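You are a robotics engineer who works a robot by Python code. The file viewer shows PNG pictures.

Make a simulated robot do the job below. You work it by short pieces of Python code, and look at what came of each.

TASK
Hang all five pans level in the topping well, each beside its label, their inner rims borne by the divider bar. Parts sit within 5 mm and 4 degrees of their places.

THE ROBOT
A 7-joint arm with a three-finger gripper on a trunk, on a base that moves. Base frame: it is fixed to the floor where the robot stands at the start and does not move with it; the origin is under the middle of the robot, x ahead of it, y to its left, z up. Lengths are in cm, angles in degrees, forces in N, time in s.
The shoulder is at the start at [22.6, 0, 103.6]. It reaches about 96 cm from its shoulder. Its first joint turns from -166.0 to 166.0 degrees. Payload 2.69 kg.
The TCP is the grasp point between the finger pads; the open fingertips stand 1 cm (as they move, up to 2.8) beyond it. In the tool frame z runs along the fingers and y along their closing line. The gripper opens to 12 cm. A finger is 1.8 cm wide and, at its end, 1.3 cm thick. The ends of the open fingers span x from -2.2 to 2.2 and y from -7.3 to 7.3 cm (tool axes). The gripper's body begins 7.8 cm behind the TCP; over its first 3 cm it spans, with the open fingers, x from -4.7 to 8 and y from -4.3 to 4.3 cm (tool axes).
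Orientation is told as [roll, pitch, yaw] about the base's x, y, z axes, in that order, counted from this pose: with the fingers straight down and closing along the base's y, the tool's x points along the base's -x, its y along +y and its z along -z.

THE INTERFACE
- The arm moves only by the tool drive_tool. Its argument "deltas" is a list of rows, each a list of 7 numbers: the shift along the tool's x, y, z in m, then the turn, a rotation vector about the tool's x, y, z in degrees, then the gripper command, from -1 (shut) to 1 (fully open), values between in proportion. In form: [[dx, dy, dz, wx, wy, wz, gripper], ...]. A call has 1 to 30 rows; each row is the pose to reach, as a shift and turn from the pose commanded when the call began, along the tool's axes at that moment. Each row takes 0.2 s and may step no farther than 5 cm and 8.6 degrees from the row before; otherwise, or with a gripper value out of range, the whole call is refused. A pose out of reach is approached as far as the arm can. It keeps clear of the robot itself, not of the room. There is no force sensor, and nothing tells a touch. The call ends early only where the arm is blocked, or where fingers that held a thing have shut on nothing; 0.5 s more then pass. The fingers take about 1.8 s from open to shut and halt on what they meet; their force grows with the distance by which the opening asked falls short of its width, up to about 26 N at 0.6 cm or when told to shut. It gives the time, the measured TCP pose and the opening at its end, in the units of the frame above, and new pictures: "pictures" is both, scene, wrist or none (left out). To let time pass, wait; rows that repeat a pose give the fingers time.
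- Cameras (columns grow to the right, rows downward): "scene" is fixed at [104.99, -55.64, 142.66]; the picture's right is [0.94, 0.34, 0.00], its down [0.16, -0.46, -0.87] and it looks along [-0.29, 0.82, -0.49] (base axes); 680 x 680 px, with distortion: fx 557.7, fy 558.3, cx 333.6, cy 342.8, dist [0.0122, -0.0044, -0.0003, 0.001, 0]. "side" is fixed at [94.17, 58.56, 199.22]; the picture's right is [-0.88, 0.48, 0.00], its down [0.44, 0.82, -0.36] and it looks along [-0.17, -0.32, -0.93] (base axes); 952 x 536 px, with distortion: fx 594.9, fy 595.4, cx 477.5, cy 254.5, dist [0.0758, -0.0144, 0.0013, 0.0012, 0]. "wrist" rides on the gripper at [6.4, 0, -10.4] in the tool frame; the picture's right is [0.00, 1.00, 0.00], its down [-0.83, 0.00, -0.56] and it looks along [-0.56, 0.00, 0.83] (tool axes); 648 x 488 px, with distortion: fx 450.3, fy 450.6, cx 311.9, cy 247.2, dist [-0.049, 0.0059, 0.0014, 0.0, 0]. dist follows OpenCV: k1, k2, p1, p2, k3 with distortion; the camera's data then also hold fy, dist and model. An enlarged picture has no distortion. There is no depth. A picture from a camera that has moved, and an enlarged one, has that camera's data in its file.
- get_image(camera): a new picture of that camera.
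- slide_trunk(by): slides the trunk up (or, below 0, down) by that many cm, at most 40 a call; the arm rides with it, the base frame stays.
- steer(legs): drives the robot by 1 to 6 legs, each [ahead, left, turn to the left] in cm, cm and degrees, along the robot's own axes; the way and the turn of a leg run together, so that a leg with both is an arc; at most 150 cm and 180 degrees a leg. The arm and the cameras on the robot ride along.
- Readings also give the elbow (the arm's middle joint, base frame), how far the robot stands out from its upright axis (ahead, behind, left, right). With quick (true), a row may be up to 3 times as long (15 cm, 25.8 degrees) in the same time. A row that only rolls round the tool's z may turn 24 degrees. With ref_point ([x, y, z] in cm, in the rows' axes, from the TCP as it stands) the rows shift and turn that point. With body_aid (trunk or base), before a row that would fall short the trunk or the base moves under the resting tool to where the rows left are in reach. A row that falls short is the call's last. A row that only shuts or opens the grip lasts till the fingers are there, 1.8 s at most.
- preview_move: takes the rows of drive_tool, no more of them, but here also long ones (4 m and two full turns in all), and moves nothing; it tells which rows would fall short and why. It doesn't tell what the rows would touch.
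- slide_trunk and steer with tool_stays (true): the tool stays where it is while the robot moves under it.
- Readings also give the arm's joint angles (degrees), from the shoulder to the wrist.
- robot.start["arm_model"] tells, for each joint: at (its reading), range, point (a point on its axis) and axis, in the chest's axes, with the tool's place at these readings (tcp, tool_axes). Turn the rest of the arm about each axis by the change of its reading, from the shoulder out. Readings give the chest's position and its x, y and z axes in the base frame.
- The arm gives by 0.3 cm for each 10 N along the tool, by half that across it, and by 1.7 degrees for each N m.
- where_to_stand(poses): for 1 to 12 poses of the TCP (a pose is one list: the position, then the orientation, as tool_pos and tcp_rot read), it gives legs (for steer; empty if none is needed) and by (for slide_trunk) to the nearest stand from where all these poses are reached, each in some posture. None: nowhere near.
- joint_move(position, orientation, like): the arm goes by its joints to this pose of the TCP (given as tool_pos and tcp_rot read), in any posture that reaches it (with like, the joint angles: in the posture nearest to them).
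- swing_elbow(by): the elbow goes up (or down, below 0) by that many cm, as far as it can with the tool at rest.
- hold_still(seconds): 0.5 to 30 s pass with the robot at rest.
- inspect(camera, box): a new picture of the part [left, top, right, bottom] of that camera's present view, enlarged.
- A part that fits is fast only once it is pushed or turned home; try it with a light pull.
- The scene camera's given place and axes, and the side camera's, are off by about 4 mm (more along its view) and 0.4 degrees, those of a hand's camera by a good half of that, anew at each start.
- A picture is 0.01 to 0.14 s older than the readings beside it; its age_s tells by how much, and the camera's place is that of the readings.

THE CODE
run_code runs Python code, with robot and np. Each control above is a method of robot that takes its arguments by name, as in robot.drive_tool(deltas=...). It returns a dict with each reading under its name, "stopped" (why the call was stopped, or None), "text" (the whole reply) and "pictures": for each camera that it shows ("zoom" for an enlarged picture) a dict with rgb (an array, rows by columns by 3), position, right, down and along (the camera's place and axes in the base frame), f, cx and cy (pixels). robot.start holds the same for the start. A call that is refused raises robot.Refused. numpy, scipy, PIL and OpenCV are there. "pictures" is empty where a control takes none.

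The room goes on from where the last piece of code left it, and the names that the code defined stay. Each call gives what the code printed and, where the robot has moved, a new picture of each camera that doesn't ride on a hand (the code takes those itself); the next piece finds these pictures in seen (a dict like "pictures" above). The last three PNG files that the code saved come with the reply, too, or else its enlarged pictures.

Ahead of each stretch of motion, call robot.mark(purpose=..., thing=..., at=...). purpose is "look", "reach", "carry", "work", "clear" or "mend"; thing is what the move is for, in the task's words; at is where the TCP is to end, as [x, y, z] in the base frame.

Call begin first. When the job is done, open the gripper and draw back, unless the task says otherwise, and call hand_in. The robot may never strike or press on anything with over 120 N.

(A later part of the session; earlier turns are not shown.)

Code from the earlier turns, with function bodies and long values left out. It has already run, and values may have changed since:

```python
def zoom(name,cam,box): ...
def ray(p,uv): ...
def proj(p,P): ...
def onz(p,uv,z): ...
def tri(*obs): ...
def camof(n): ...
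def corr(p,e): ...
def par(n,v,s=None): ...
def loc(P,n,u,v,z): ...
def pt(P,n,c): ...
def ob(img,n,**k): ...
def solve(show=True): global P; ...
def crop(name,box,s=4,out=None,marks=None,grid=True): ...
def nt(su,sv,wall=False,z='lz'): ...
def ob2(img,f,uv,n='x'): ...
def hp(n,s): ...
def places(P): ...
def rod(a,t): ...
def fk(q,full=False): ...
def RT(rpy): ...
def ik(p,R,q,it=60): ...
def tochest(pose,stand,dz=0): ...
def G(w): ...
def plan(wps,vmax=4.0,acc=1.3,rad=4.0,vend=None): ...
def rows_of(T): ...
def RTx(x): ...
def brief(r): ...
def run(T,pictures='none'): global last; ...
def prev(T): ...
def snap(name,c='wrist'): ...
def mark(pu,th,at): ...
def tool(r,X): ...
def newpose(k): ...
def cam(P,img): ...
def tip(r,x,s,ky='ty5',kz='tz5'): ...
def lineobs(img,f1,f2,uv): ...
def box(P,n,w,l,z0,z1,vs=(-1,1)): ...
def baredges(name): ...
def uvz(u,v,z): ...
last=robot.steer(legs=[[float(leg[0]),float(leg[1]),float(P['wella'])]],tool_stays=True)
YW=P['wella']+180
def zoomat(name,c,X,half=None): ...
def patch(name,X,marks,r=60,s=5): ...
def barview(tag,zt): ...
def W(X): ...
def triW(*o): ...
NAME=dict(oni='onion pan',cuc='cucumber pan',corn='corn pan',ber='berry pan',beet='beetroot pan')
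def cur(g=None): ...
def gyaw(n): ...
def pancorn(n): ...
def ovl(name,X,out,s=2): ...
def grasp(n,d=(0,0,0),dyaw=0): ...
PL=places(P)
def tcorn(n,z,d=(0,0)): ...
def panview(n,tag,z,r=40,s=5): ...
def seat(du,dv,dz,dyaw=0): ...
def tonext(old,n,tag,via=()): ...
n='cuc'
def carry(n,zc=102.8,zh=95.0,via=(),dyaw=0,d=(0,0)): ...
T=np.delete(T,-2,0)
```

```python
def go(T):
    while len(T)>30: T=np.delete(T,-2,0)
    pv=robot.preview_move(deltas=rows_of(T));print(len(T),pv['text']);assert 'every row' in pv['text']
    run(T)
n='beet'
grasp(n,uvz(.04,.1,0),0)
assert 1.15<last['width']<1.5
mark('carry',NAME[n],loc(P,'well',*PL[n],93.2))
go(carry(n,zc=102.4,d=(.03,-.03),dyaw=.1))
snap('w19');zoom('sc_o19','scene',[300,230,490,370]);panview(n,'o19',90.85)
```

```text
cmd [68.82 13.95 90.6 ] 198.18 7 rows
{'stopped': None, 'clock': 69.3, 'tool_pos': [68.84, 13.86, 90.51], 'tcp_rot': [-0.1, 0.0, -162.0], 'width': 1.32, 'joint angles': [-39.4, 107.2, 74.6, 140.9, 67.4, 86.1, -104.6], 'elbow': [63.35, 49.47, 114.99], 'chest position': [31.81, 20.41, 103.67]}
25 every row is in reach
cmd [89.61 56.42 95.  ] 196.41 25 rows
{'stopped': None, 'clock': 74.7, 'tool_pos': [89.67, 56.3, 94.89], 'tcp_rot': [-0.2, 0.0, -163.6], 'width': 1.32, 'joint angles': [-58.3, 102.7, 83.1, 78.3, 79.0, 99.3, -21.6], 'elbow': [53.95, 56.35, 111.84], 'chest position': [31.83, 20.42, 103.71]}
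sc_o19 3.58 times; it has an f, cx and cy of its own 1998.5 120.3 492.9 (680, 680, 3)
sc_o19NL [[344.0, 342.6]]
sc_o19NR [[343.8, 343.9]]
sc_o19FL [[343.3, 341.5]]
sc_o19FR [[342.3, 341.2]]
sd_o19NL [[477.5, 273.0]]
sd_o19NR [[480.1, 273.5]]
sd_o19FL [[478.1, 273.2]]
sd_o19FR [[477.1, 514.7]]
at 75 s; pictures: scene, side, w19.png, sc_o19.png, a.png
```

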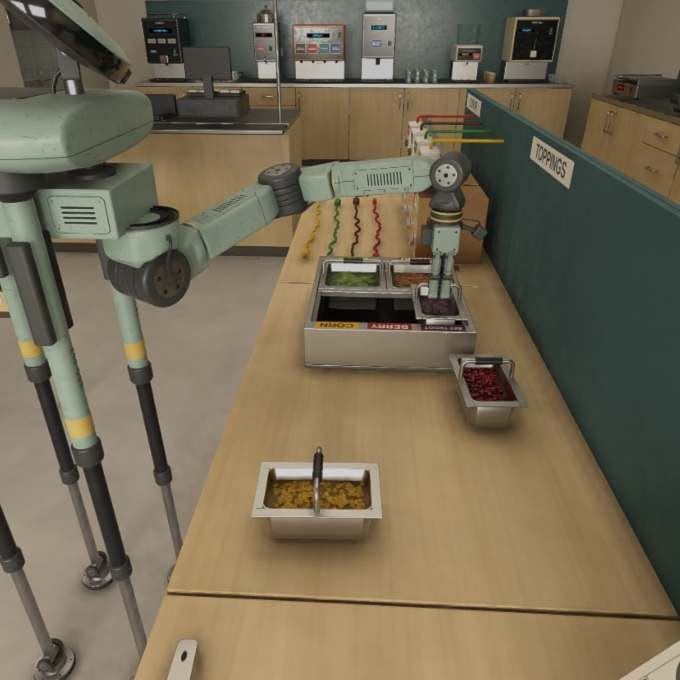

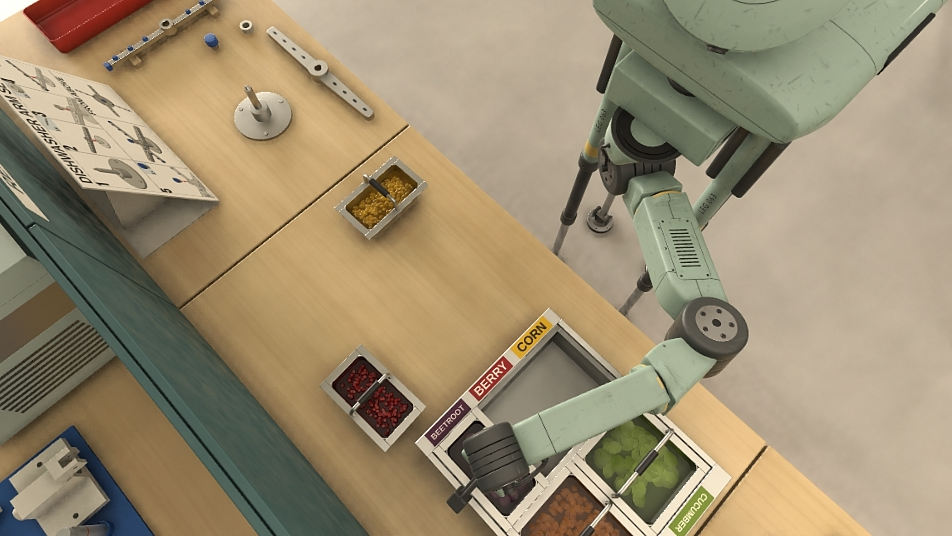

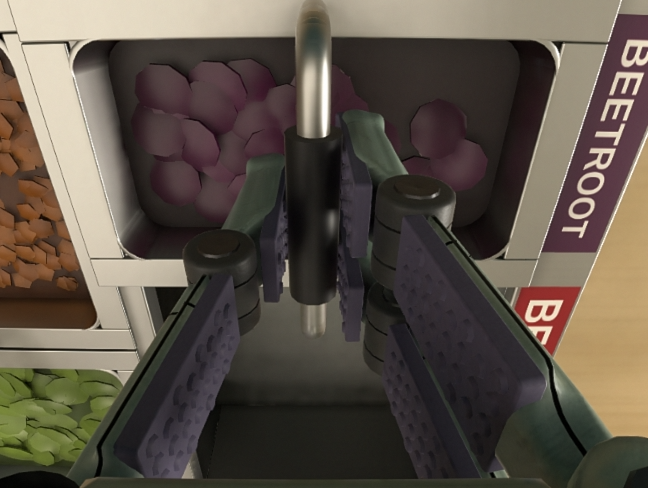

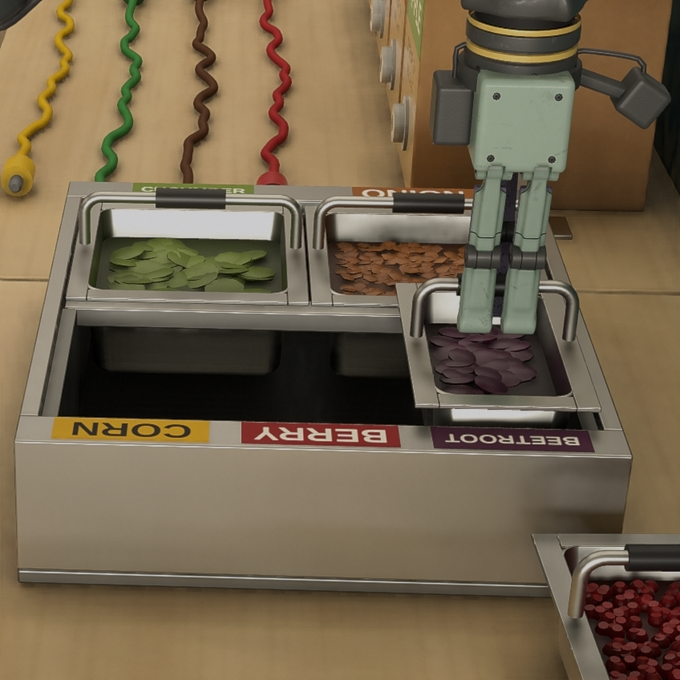

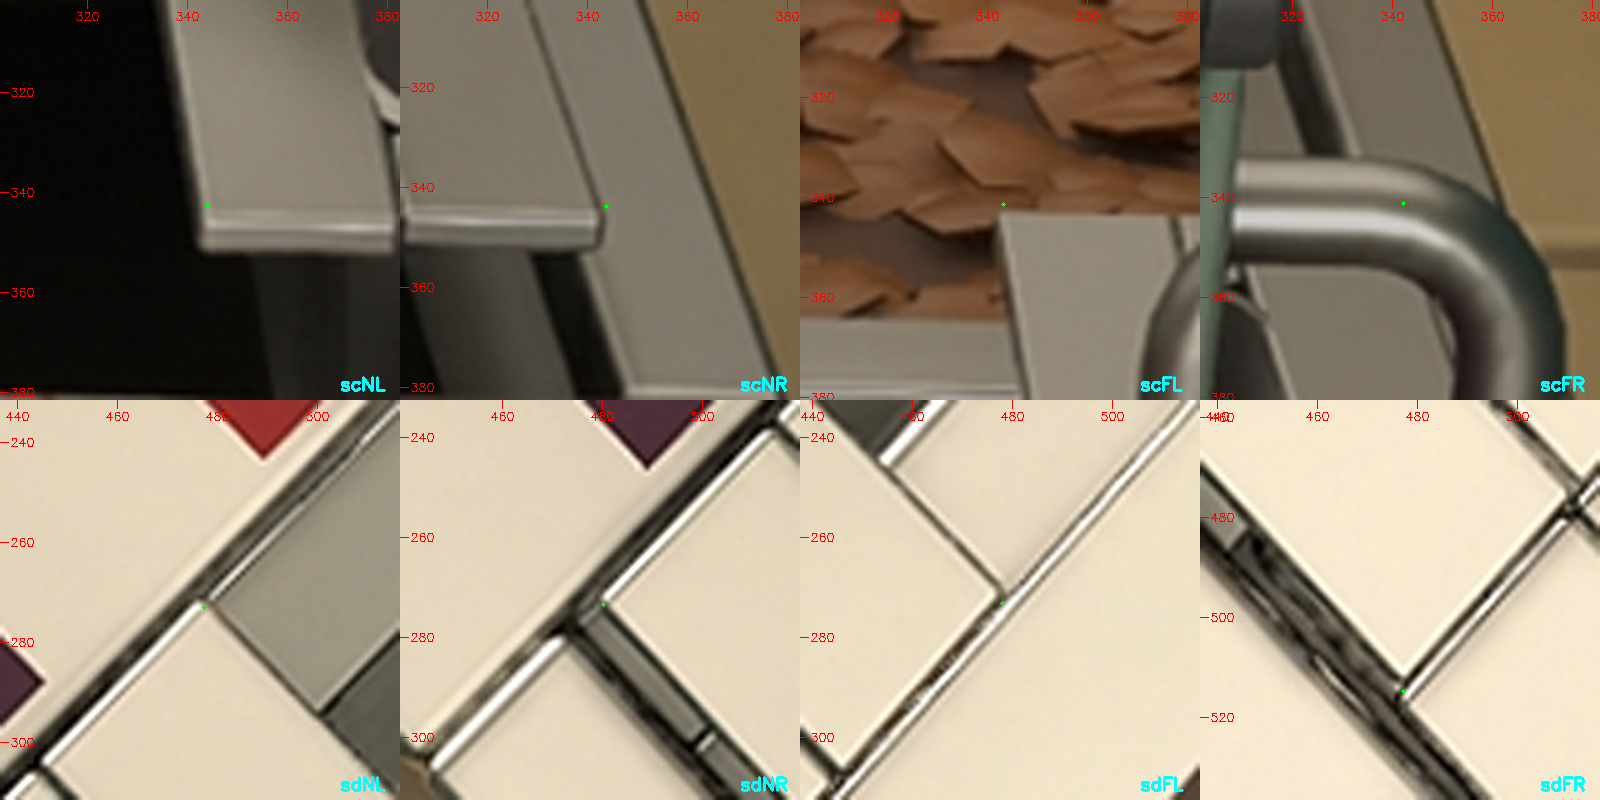

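```python
seat(.07,.03,-1.68,0)
panview(n,'o20',89.18)
```

```text
cmd [89.66 56.47 93.32] 196.41 6 rows
{'stopped': None, 'clock': 76.3, 'tool_pos': [89.59, 56.43, 93.29], 'tcp_rot': [-0.2, 0.0, -163.6], 'width': 1.32, 'joint angles': [-58.5, 101.6, 84.0, 79.2, 79.9, 98.0, -21.9], 'elbow': [53.92, 56.27, 111.12], 'chest position': [31.82, 20.41, 103.72]}
sc_o20NL [[343.5, 343.7]]
sc_o20NR [[344.0, 342.2]]
sc_o20FL [[343.4, 342.1]]
sc_o20FR [[343.5, 344.8]]
sd_o20NL [[477.3, 271.4]]
sd_o20NR [[477.8, 274.0]]
sd_o20FL [[477.3, 274.0]]
sd_o20FR [[477.2, 510.6]]
at 76 s; pictures: scene, side, a.png
```

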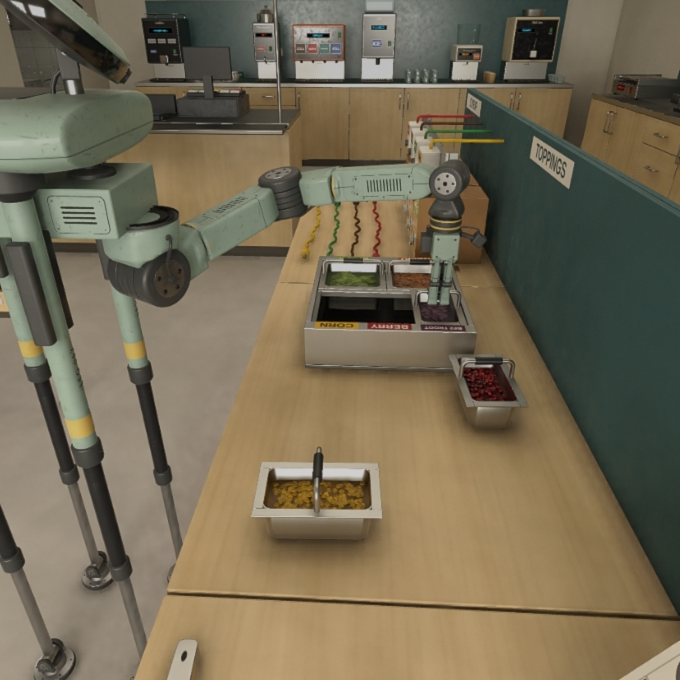

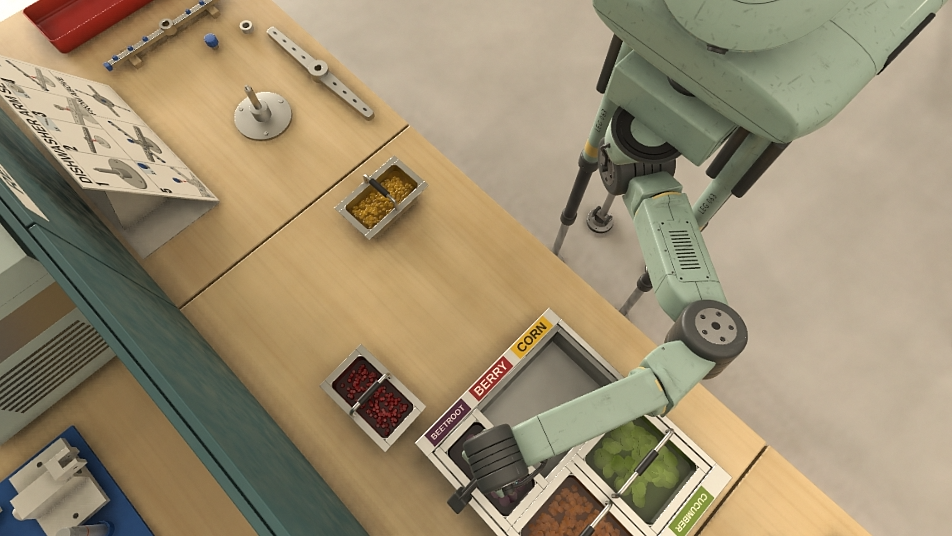

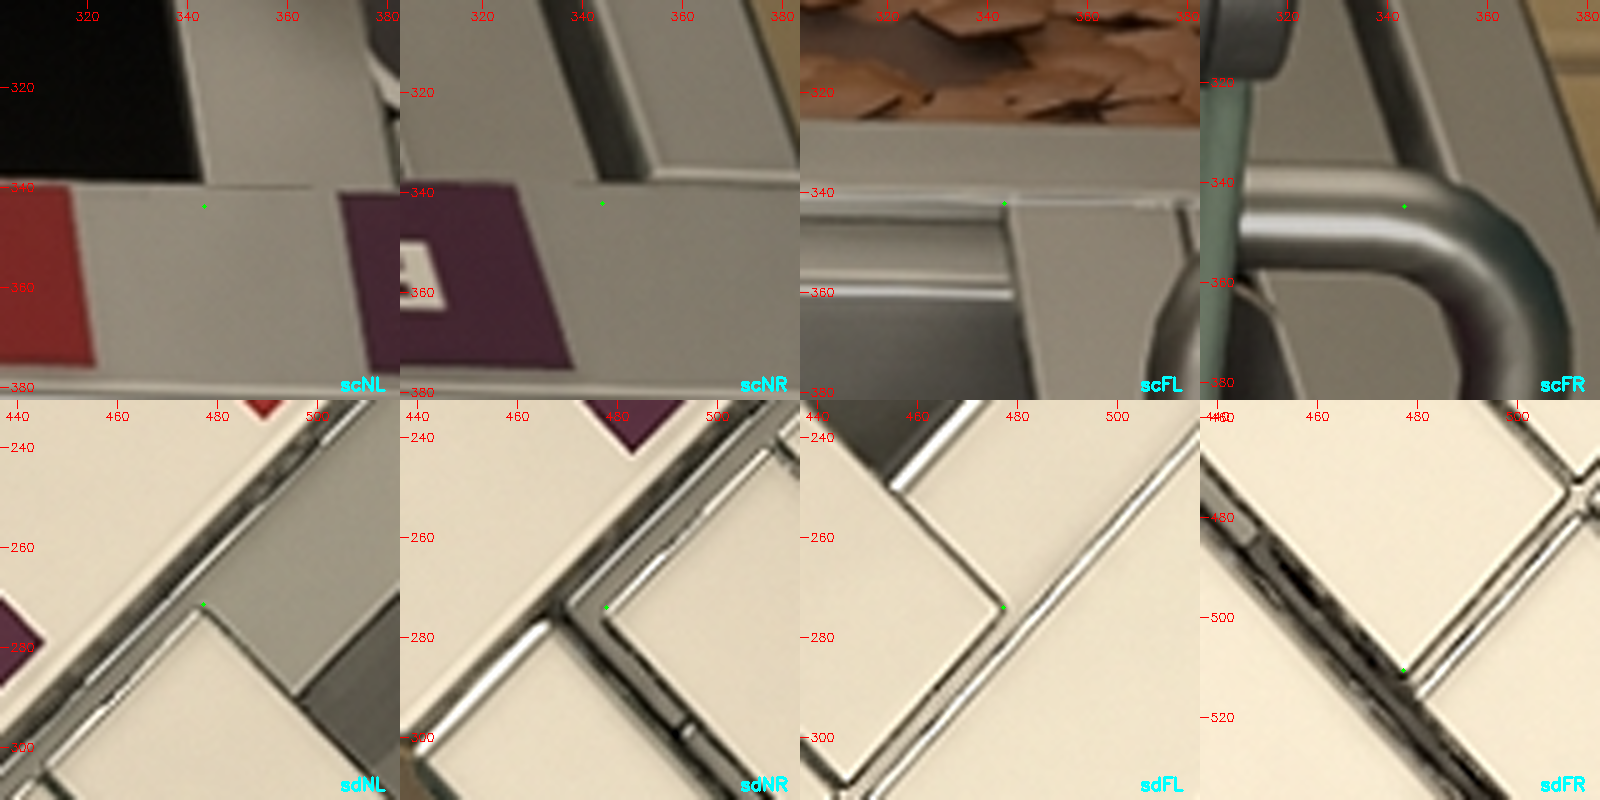

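```python
tonext('beet','ber','21')
```

```text
12 every row is in reach
cmd [89.66 56.47 93.32] 196.41 1 rows
{'stopped': None, 'clock': 77.0, 'tool_pos': [89.63, 56.28, 93.24], 'tcp_rot': [-0.2, 0.0, -163.6], 'width': 2.96, 'joint angles': [-58.4, 101.6, 84.0, 79.2, 79.9, 98.0, -22.0], 'elbow': [53.92, 56.27, 111.12], 'chest position': [31.81, 20.41, 103.72]}
cmd [102.92  35.15  95.  ] 199.19 12 rows
{'stopped': None, 'clock': 79.8, 'tool_pos': [102.79, 35.15, 94.94], 'tcp_rot': [0.1, -0.1, -160.8], 'width': 4.46, 'joint angles': [-28.1, 104.5, 87.8, 65.5, 77.5, 97.9, -41.2], 'elbow': [68.42, 45.04, 112.93], 'chest position': [31.81, 20.41, 103.72]}
sc_21NL [[343.5, 343.7]]
sc_21NR [[344.0, 342.2]]
sc_21FL [[343.4, 342.1]]
sc_21FR [[343.5, 344.8]]
sd_21NL [[477.3, 271.4]]
sd_21NR [[477.8, 274.0]]
sd_21FL [[477.3, 274.0]]
sd_21FR [[477.2, 510.6]]
w21 [[488.6, 226.5], [548.1, -21.2], [70.3, -21.0], [131.1, 226.3], [308.4, 81.2], [308.9, 213.0]]
sc_g21 [[266.2, 497.6], [483.0, 498.0], [390.1, 316.6], [203.1, 316.3], [400.0, 326.0], [312.4, 325.7]]
at 80 s; pictures: scene, side, a.png, b.png, c.png
```

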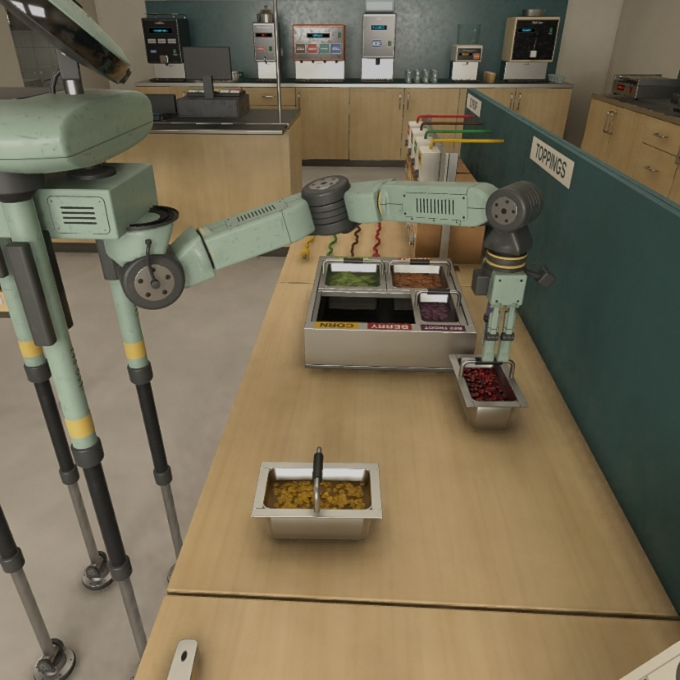

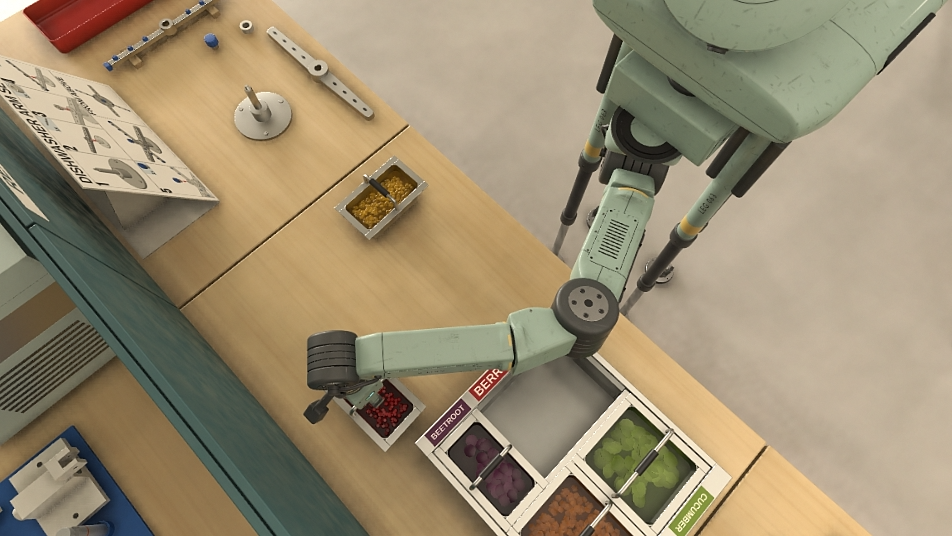

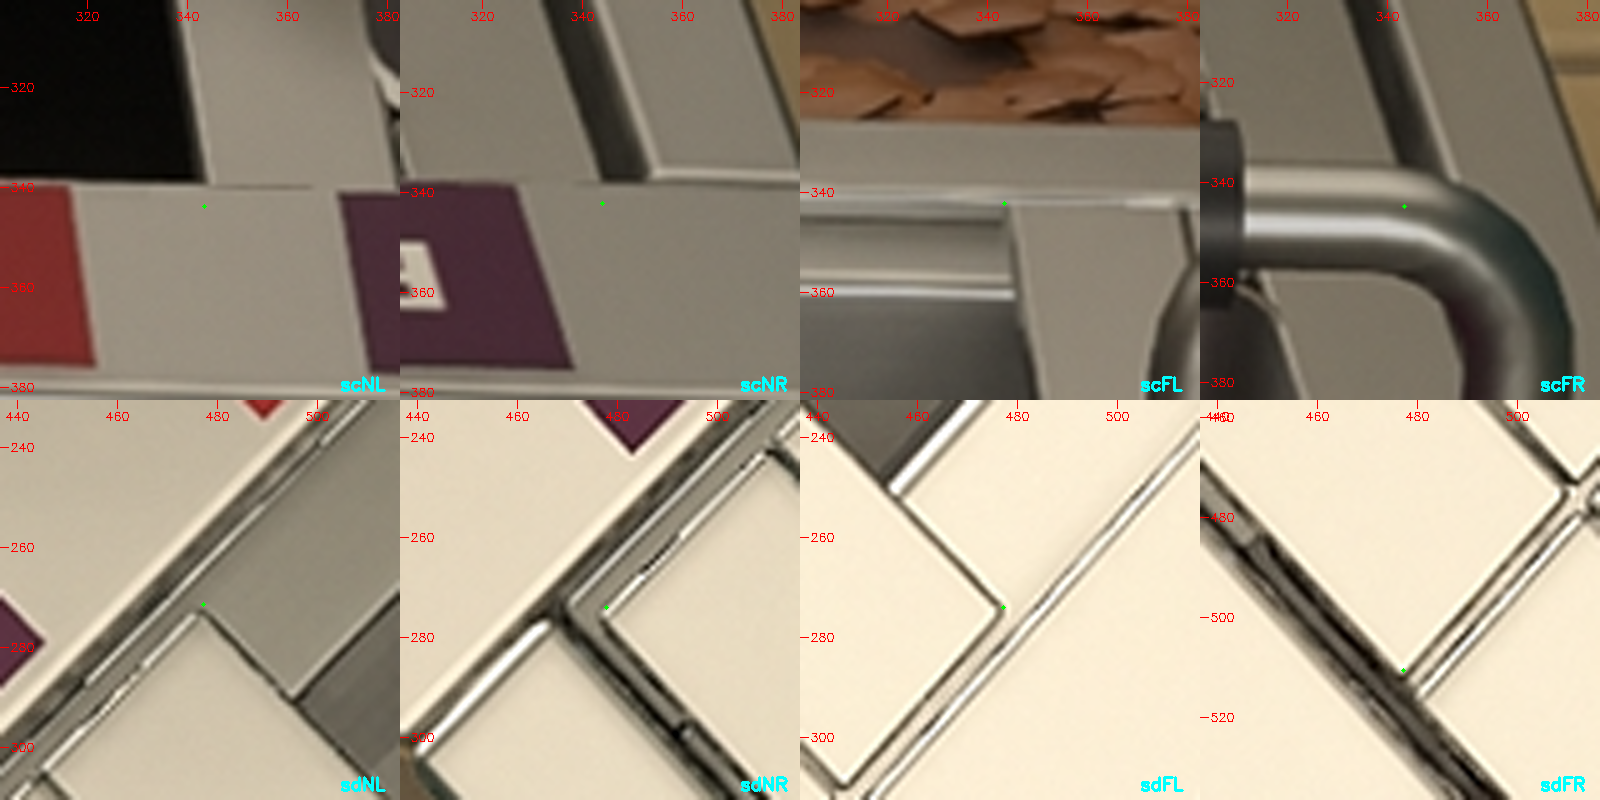

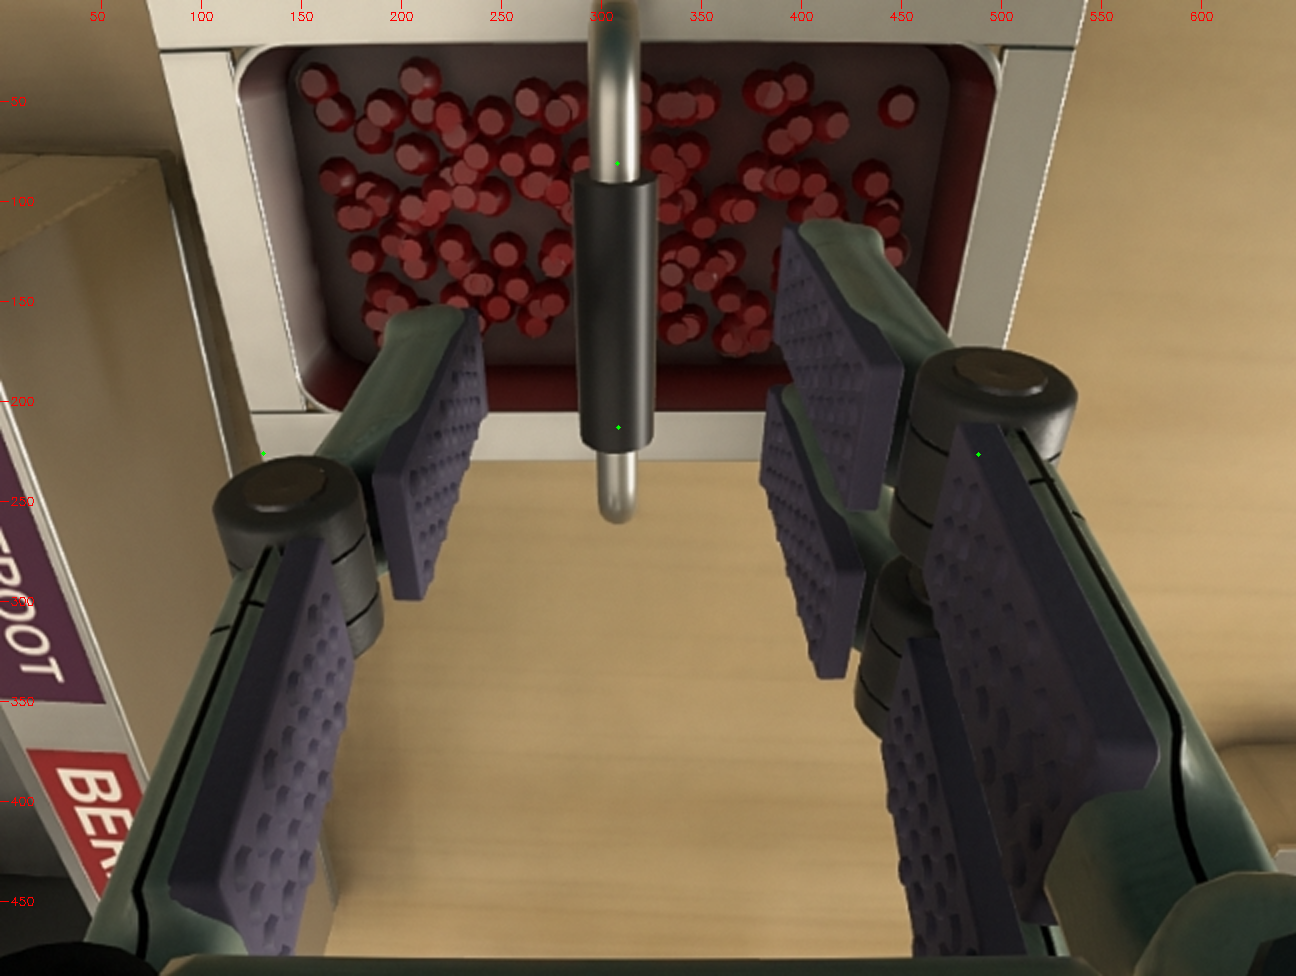

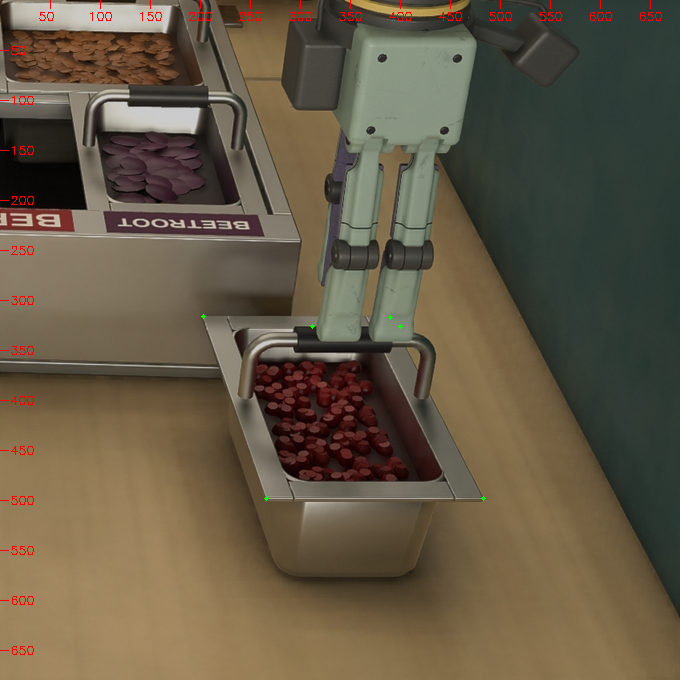

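```python
n='ber'
grasp(n,uvz(-.08,.2,.02),-.1)
assert 1.15<last['width']<1.5
mark('carry',NAME[n],loc(P,'well',*PL[n],93.2))
go(carry(n,zc=102.4,d=(.04,0),dyaw=.1,via=[(uvz(90.8,11,102.4),YW,-1)]))
snap('w22');zoom('sc_o22','scene',[300,230,490,370]);panview(n,'o22',90.83)
```

```text
cmd [102.79  35.32  90.62] 199.09 7 rows
{'stopped': None, 'clock': 82.2, 'tool_pos': [102.7, 35.19, 90.48], 'tcp_rot': [0.1, -0.1, -160.8], 'width': 1.31, 'joint angles': [-29.6, 101.3, 89.8, 68.8, 79.4, 94.3, -42.4], 'elbow': [68.52, 46.39, 110.4], 'chest position': [31.81, 20.41, 103.72]}
22 every row is in reach
cmd [79.27 53.43 95.  ] 196.41 22 rows
{'stopped': None, 'clock': 87.0, 'tool_pos': [79.32, 53.34, 94.92], 'tcp_rot': [-0.2, 0.2, -163.8], 'width': 1.31, 'joint angles': [-75.0, 102.8, 78.1, 102.5, 75.0, 98.5, -29.7], 'elbow': [43.9, 58.37, 112.18], 'chest position': [31.9, 20.39, 103.62]}
sc_o22 3.58 times; it has an f, cx and cy of its own 1998.5 120.3 492.9 (680, 680, 3)
sc_o22NL [[341.7, 344.5]]
sc_o22NR [[343.8, 343.0]]
sc_o22FL [[344.5, 342.0]]
sc_o22FR [[343.9, 341.9]]
sd_o22NL [[480.3, 272.5]]
sd_o22NR [[479.4, 270.9]]
sd_o22FL [[478.5, 272.9]]
sd_o22FR [[476.9, 273.7]]
at 87 s; pictures: scene, side, w22.png, sc_o22.png, a.png
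```

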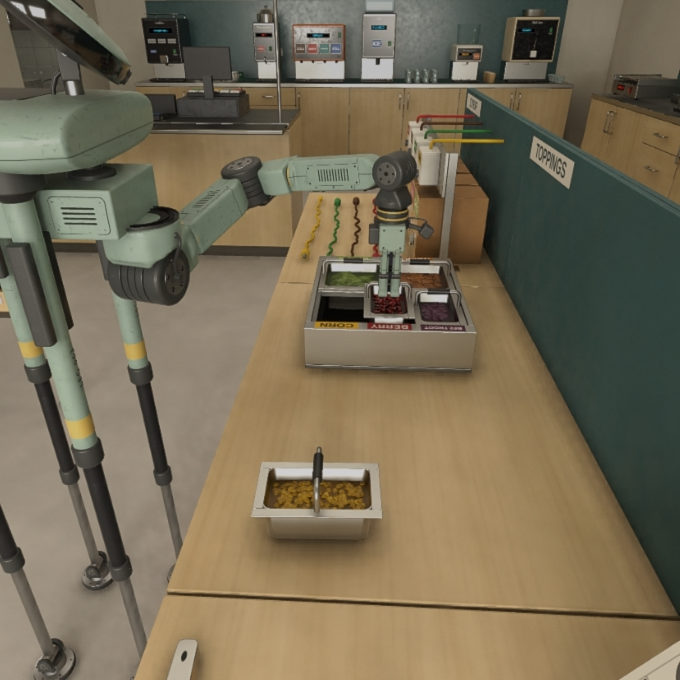

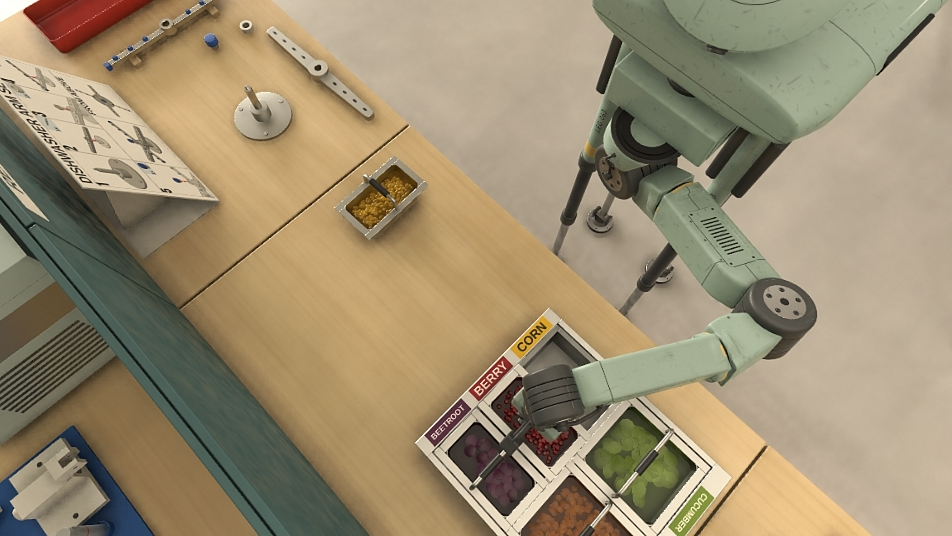

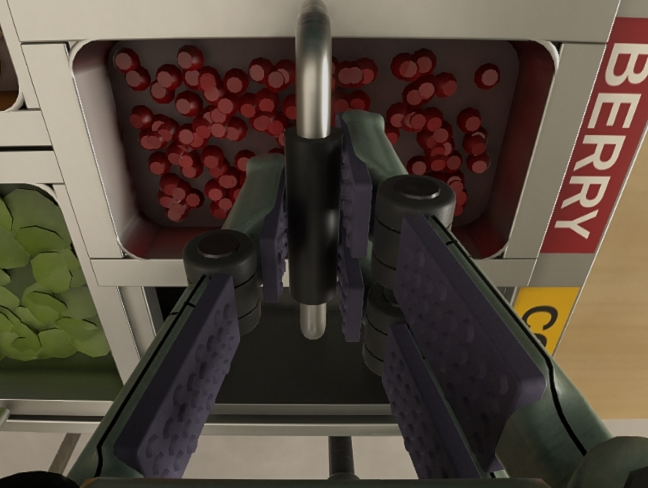

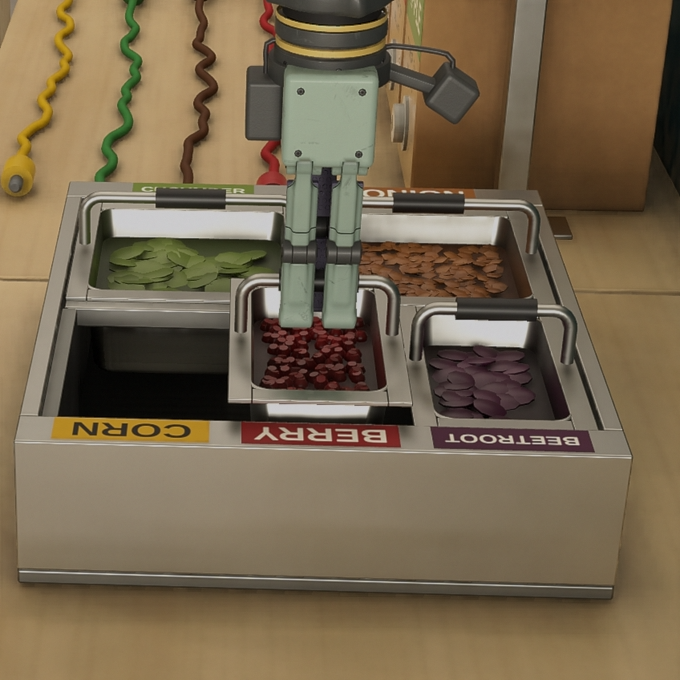

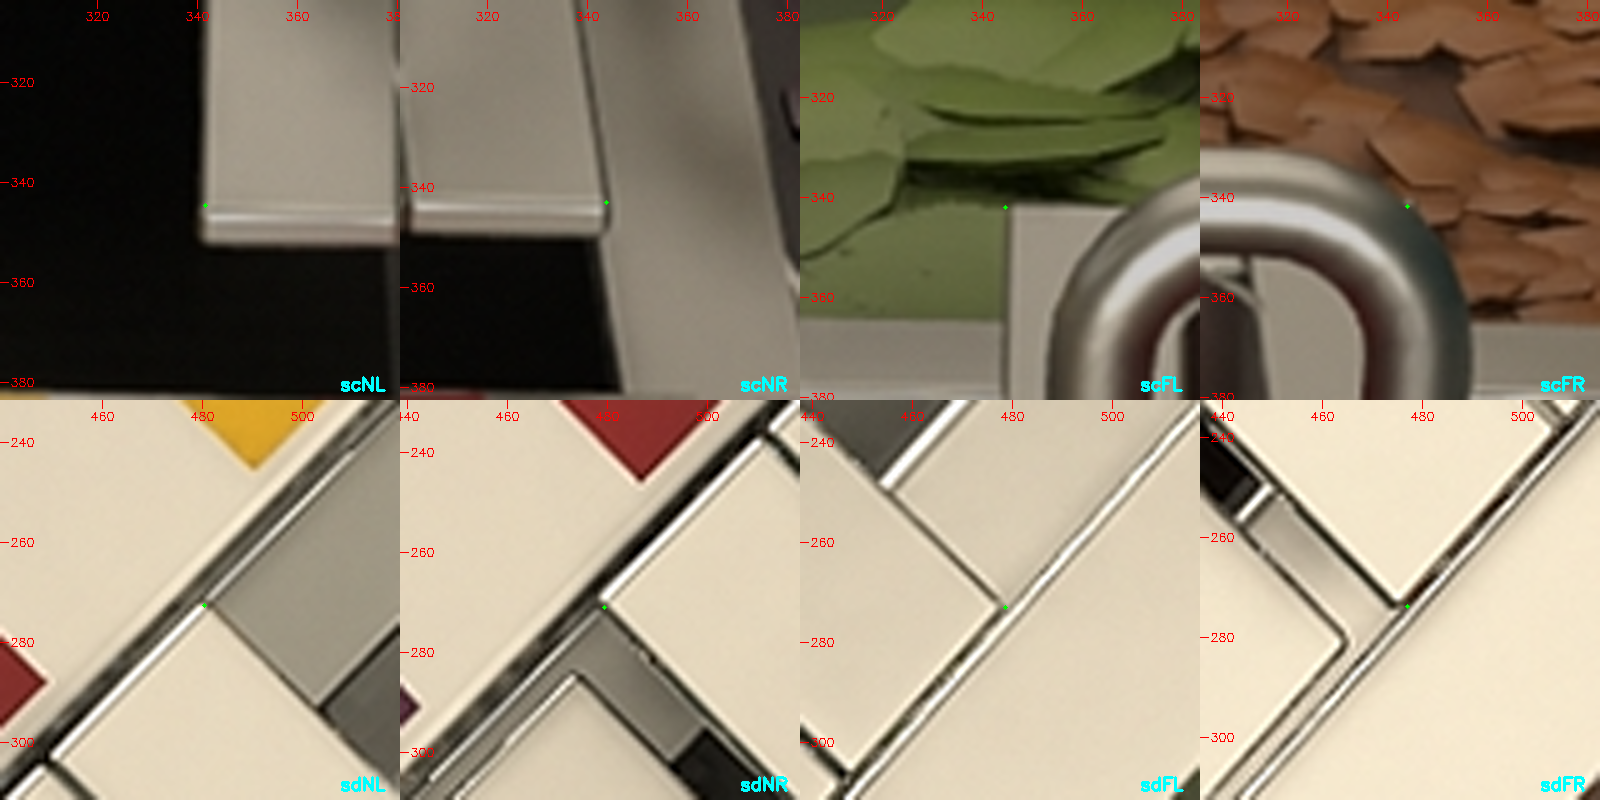

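```python
seat(.02,.02,-1.71,.05)
panview(n,'o23',89.18)
```

```text
cmd [79.28 53.46 93.29] 196.46 6 rows
{'stopped': None, 'clock': 88.3, 'tool_pos': [79.28, 53.53, 93.27], 'tcp_rot': [-0.2, 0.0, -163.7], 'width': 1.31, 'joint angles': [-75.2, 101.6, 79.5, 103.4, 76.3, 97.3, -29.8], 'elbow': [43.97, 58.49, 111.72], 'chest position': [31.89, 20.39, 103.63]}
sc_o23NL [[343.2, 342.0]]
sc_o23NR [[343.7, 343.6]]
sc_o23FL [[343.3, 341.9]]
sc_o23FR [[344.1, 344.9]]
sd_o23NL [[479.7, 274.1]]
sd_o23NR [[479.2, 272.5]]
sd_o23FL [[480.3, 271.8]]
sd_o23FR [[479.2, 274.7]]
at 88 s; pictures: scene, side, a.png
```

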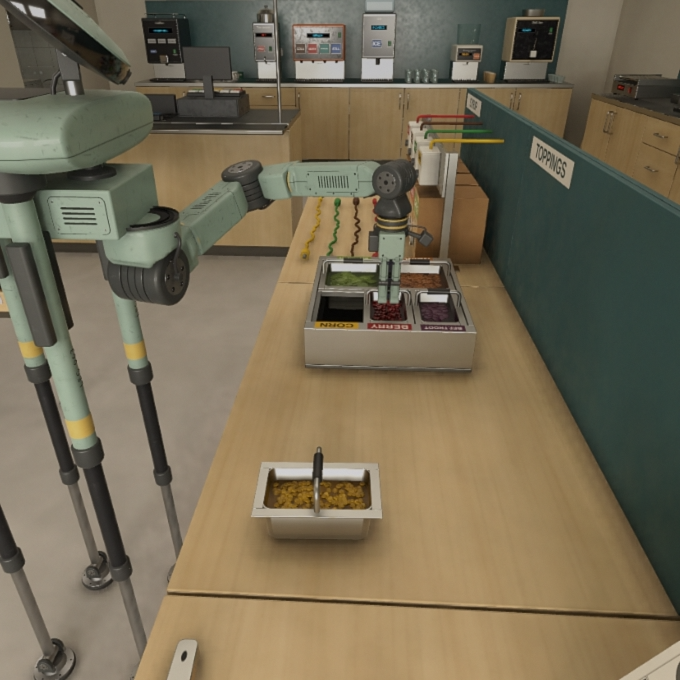

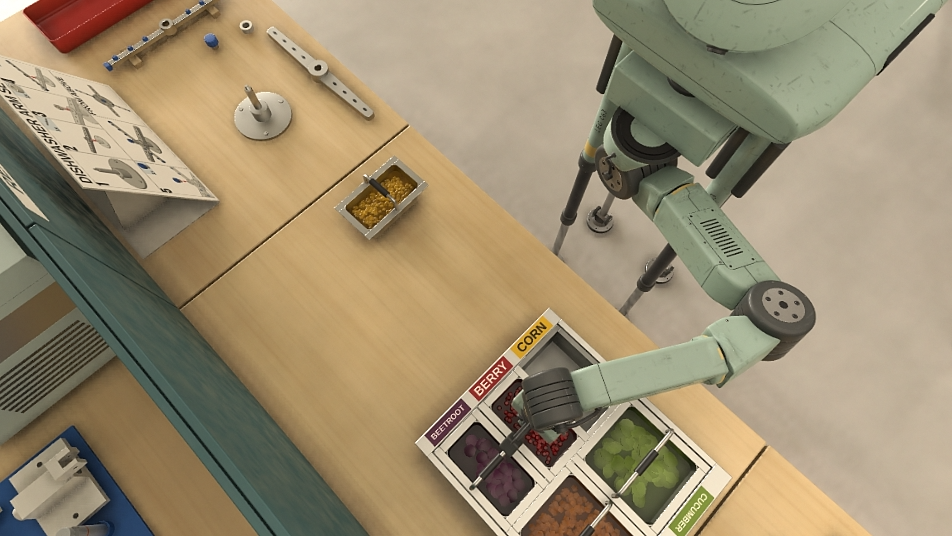

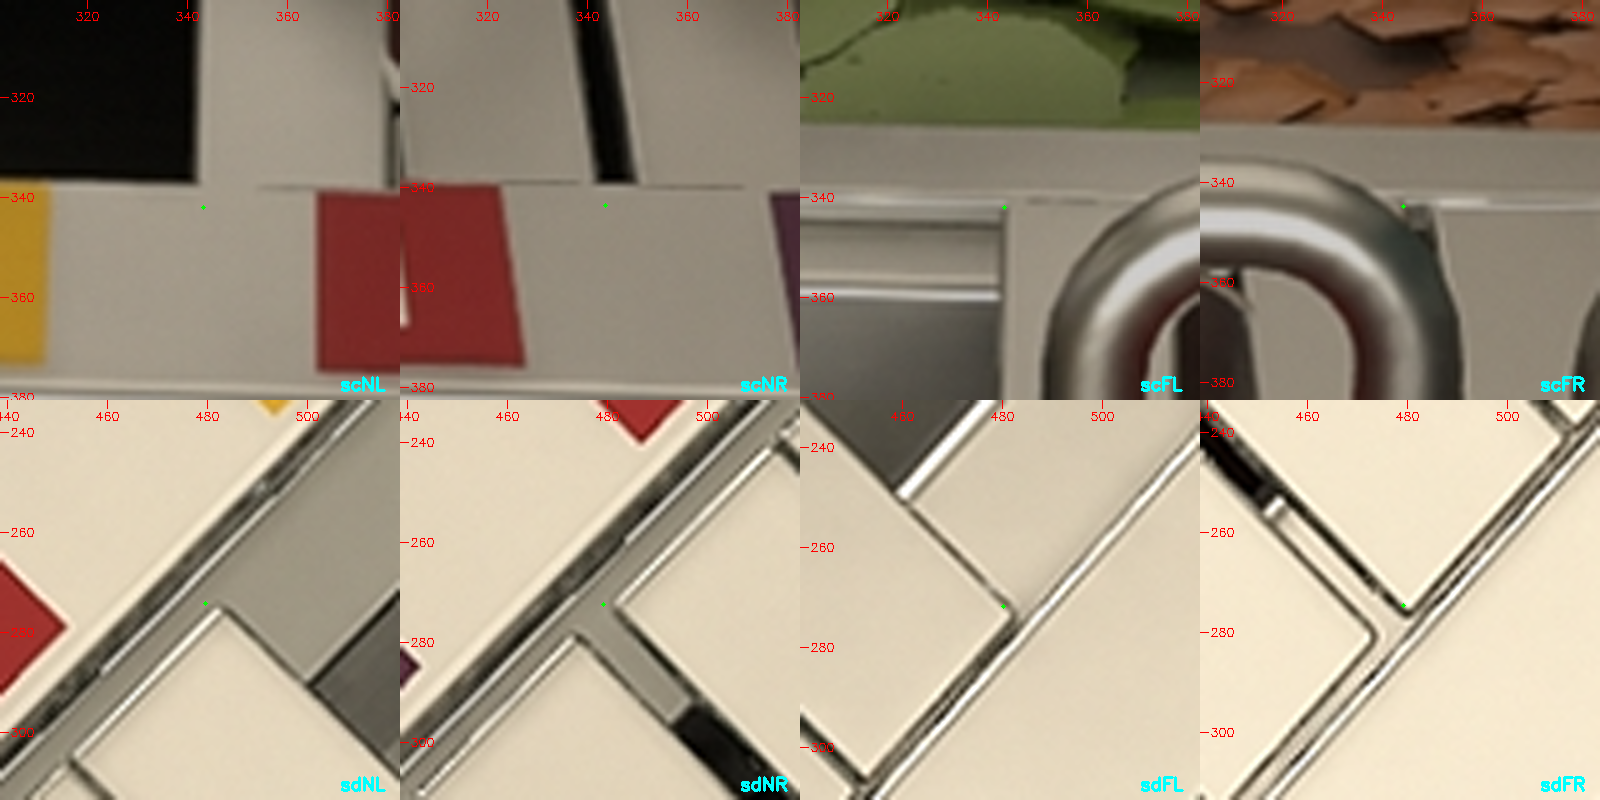

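```python
tonext('ber','corn','24')
```

```text
19 every row is in reach
cmd [79.28 53.46 93.29] 196.46 1 rows
{'stopped': None, 'clock': 89.1, 'tool_pos': [79.32, 53.44, 93.29], 'tcp_rot': [-0.2, 0.0, -163.7], 'width': 2.98, 'joint angles': [-75.2, 101.6, 79.6, 103.4, 76.4, 97.2, -29.8], 'elbow': [44.01, 58.55, 111.56], 'chest position': [31.88, 20.38, 103.63]}
cmd [83.77 -1.56 95.  ] 108.51 19 rows
{'stopped': None, 'clock': 93.4, 'tool_pos': [83.77, -1.58, 94.94], 'tcp_rot': [0.0, 0.1, 108.4], 'width': 4.46, 'joint angles': [-6.1, 107.7, 82.6, 100.9, 71.2, 93.6, -8.4], 'elbow': [74.15, 33.02, 115.14], 'chest position': [31.78, 20.31, 103.52]}
sc_24NL [[343.2, 342.0]]
sc_24NR [[343.7, 343.6]]
sc_24FL [[343.3, 341.9]]
sc_24FR [[344.1, 344.9]]
sd_24NL [[479.7, 274.1]]
sd_24NR [[479.2, 272.5]]
sd_24FL [[480.3, 271.8]]
sd_24FR [[479.2, 274.7]]
w24 [[550.3, -16.2], [74.7, -14.4], [134.9, 230.2], [491.1, 229.8], [312.3, 217.7], [311.8, 87.2]]
sc_g24 [[108.2, 506.9], [566.9, 512.1], [551.7, 323.3], [143.8, 319.2], [278.7, 335.3], [286.3, 260.1]]
at 93 s; pictures: scene, side, a.png, b.png, c.png
```

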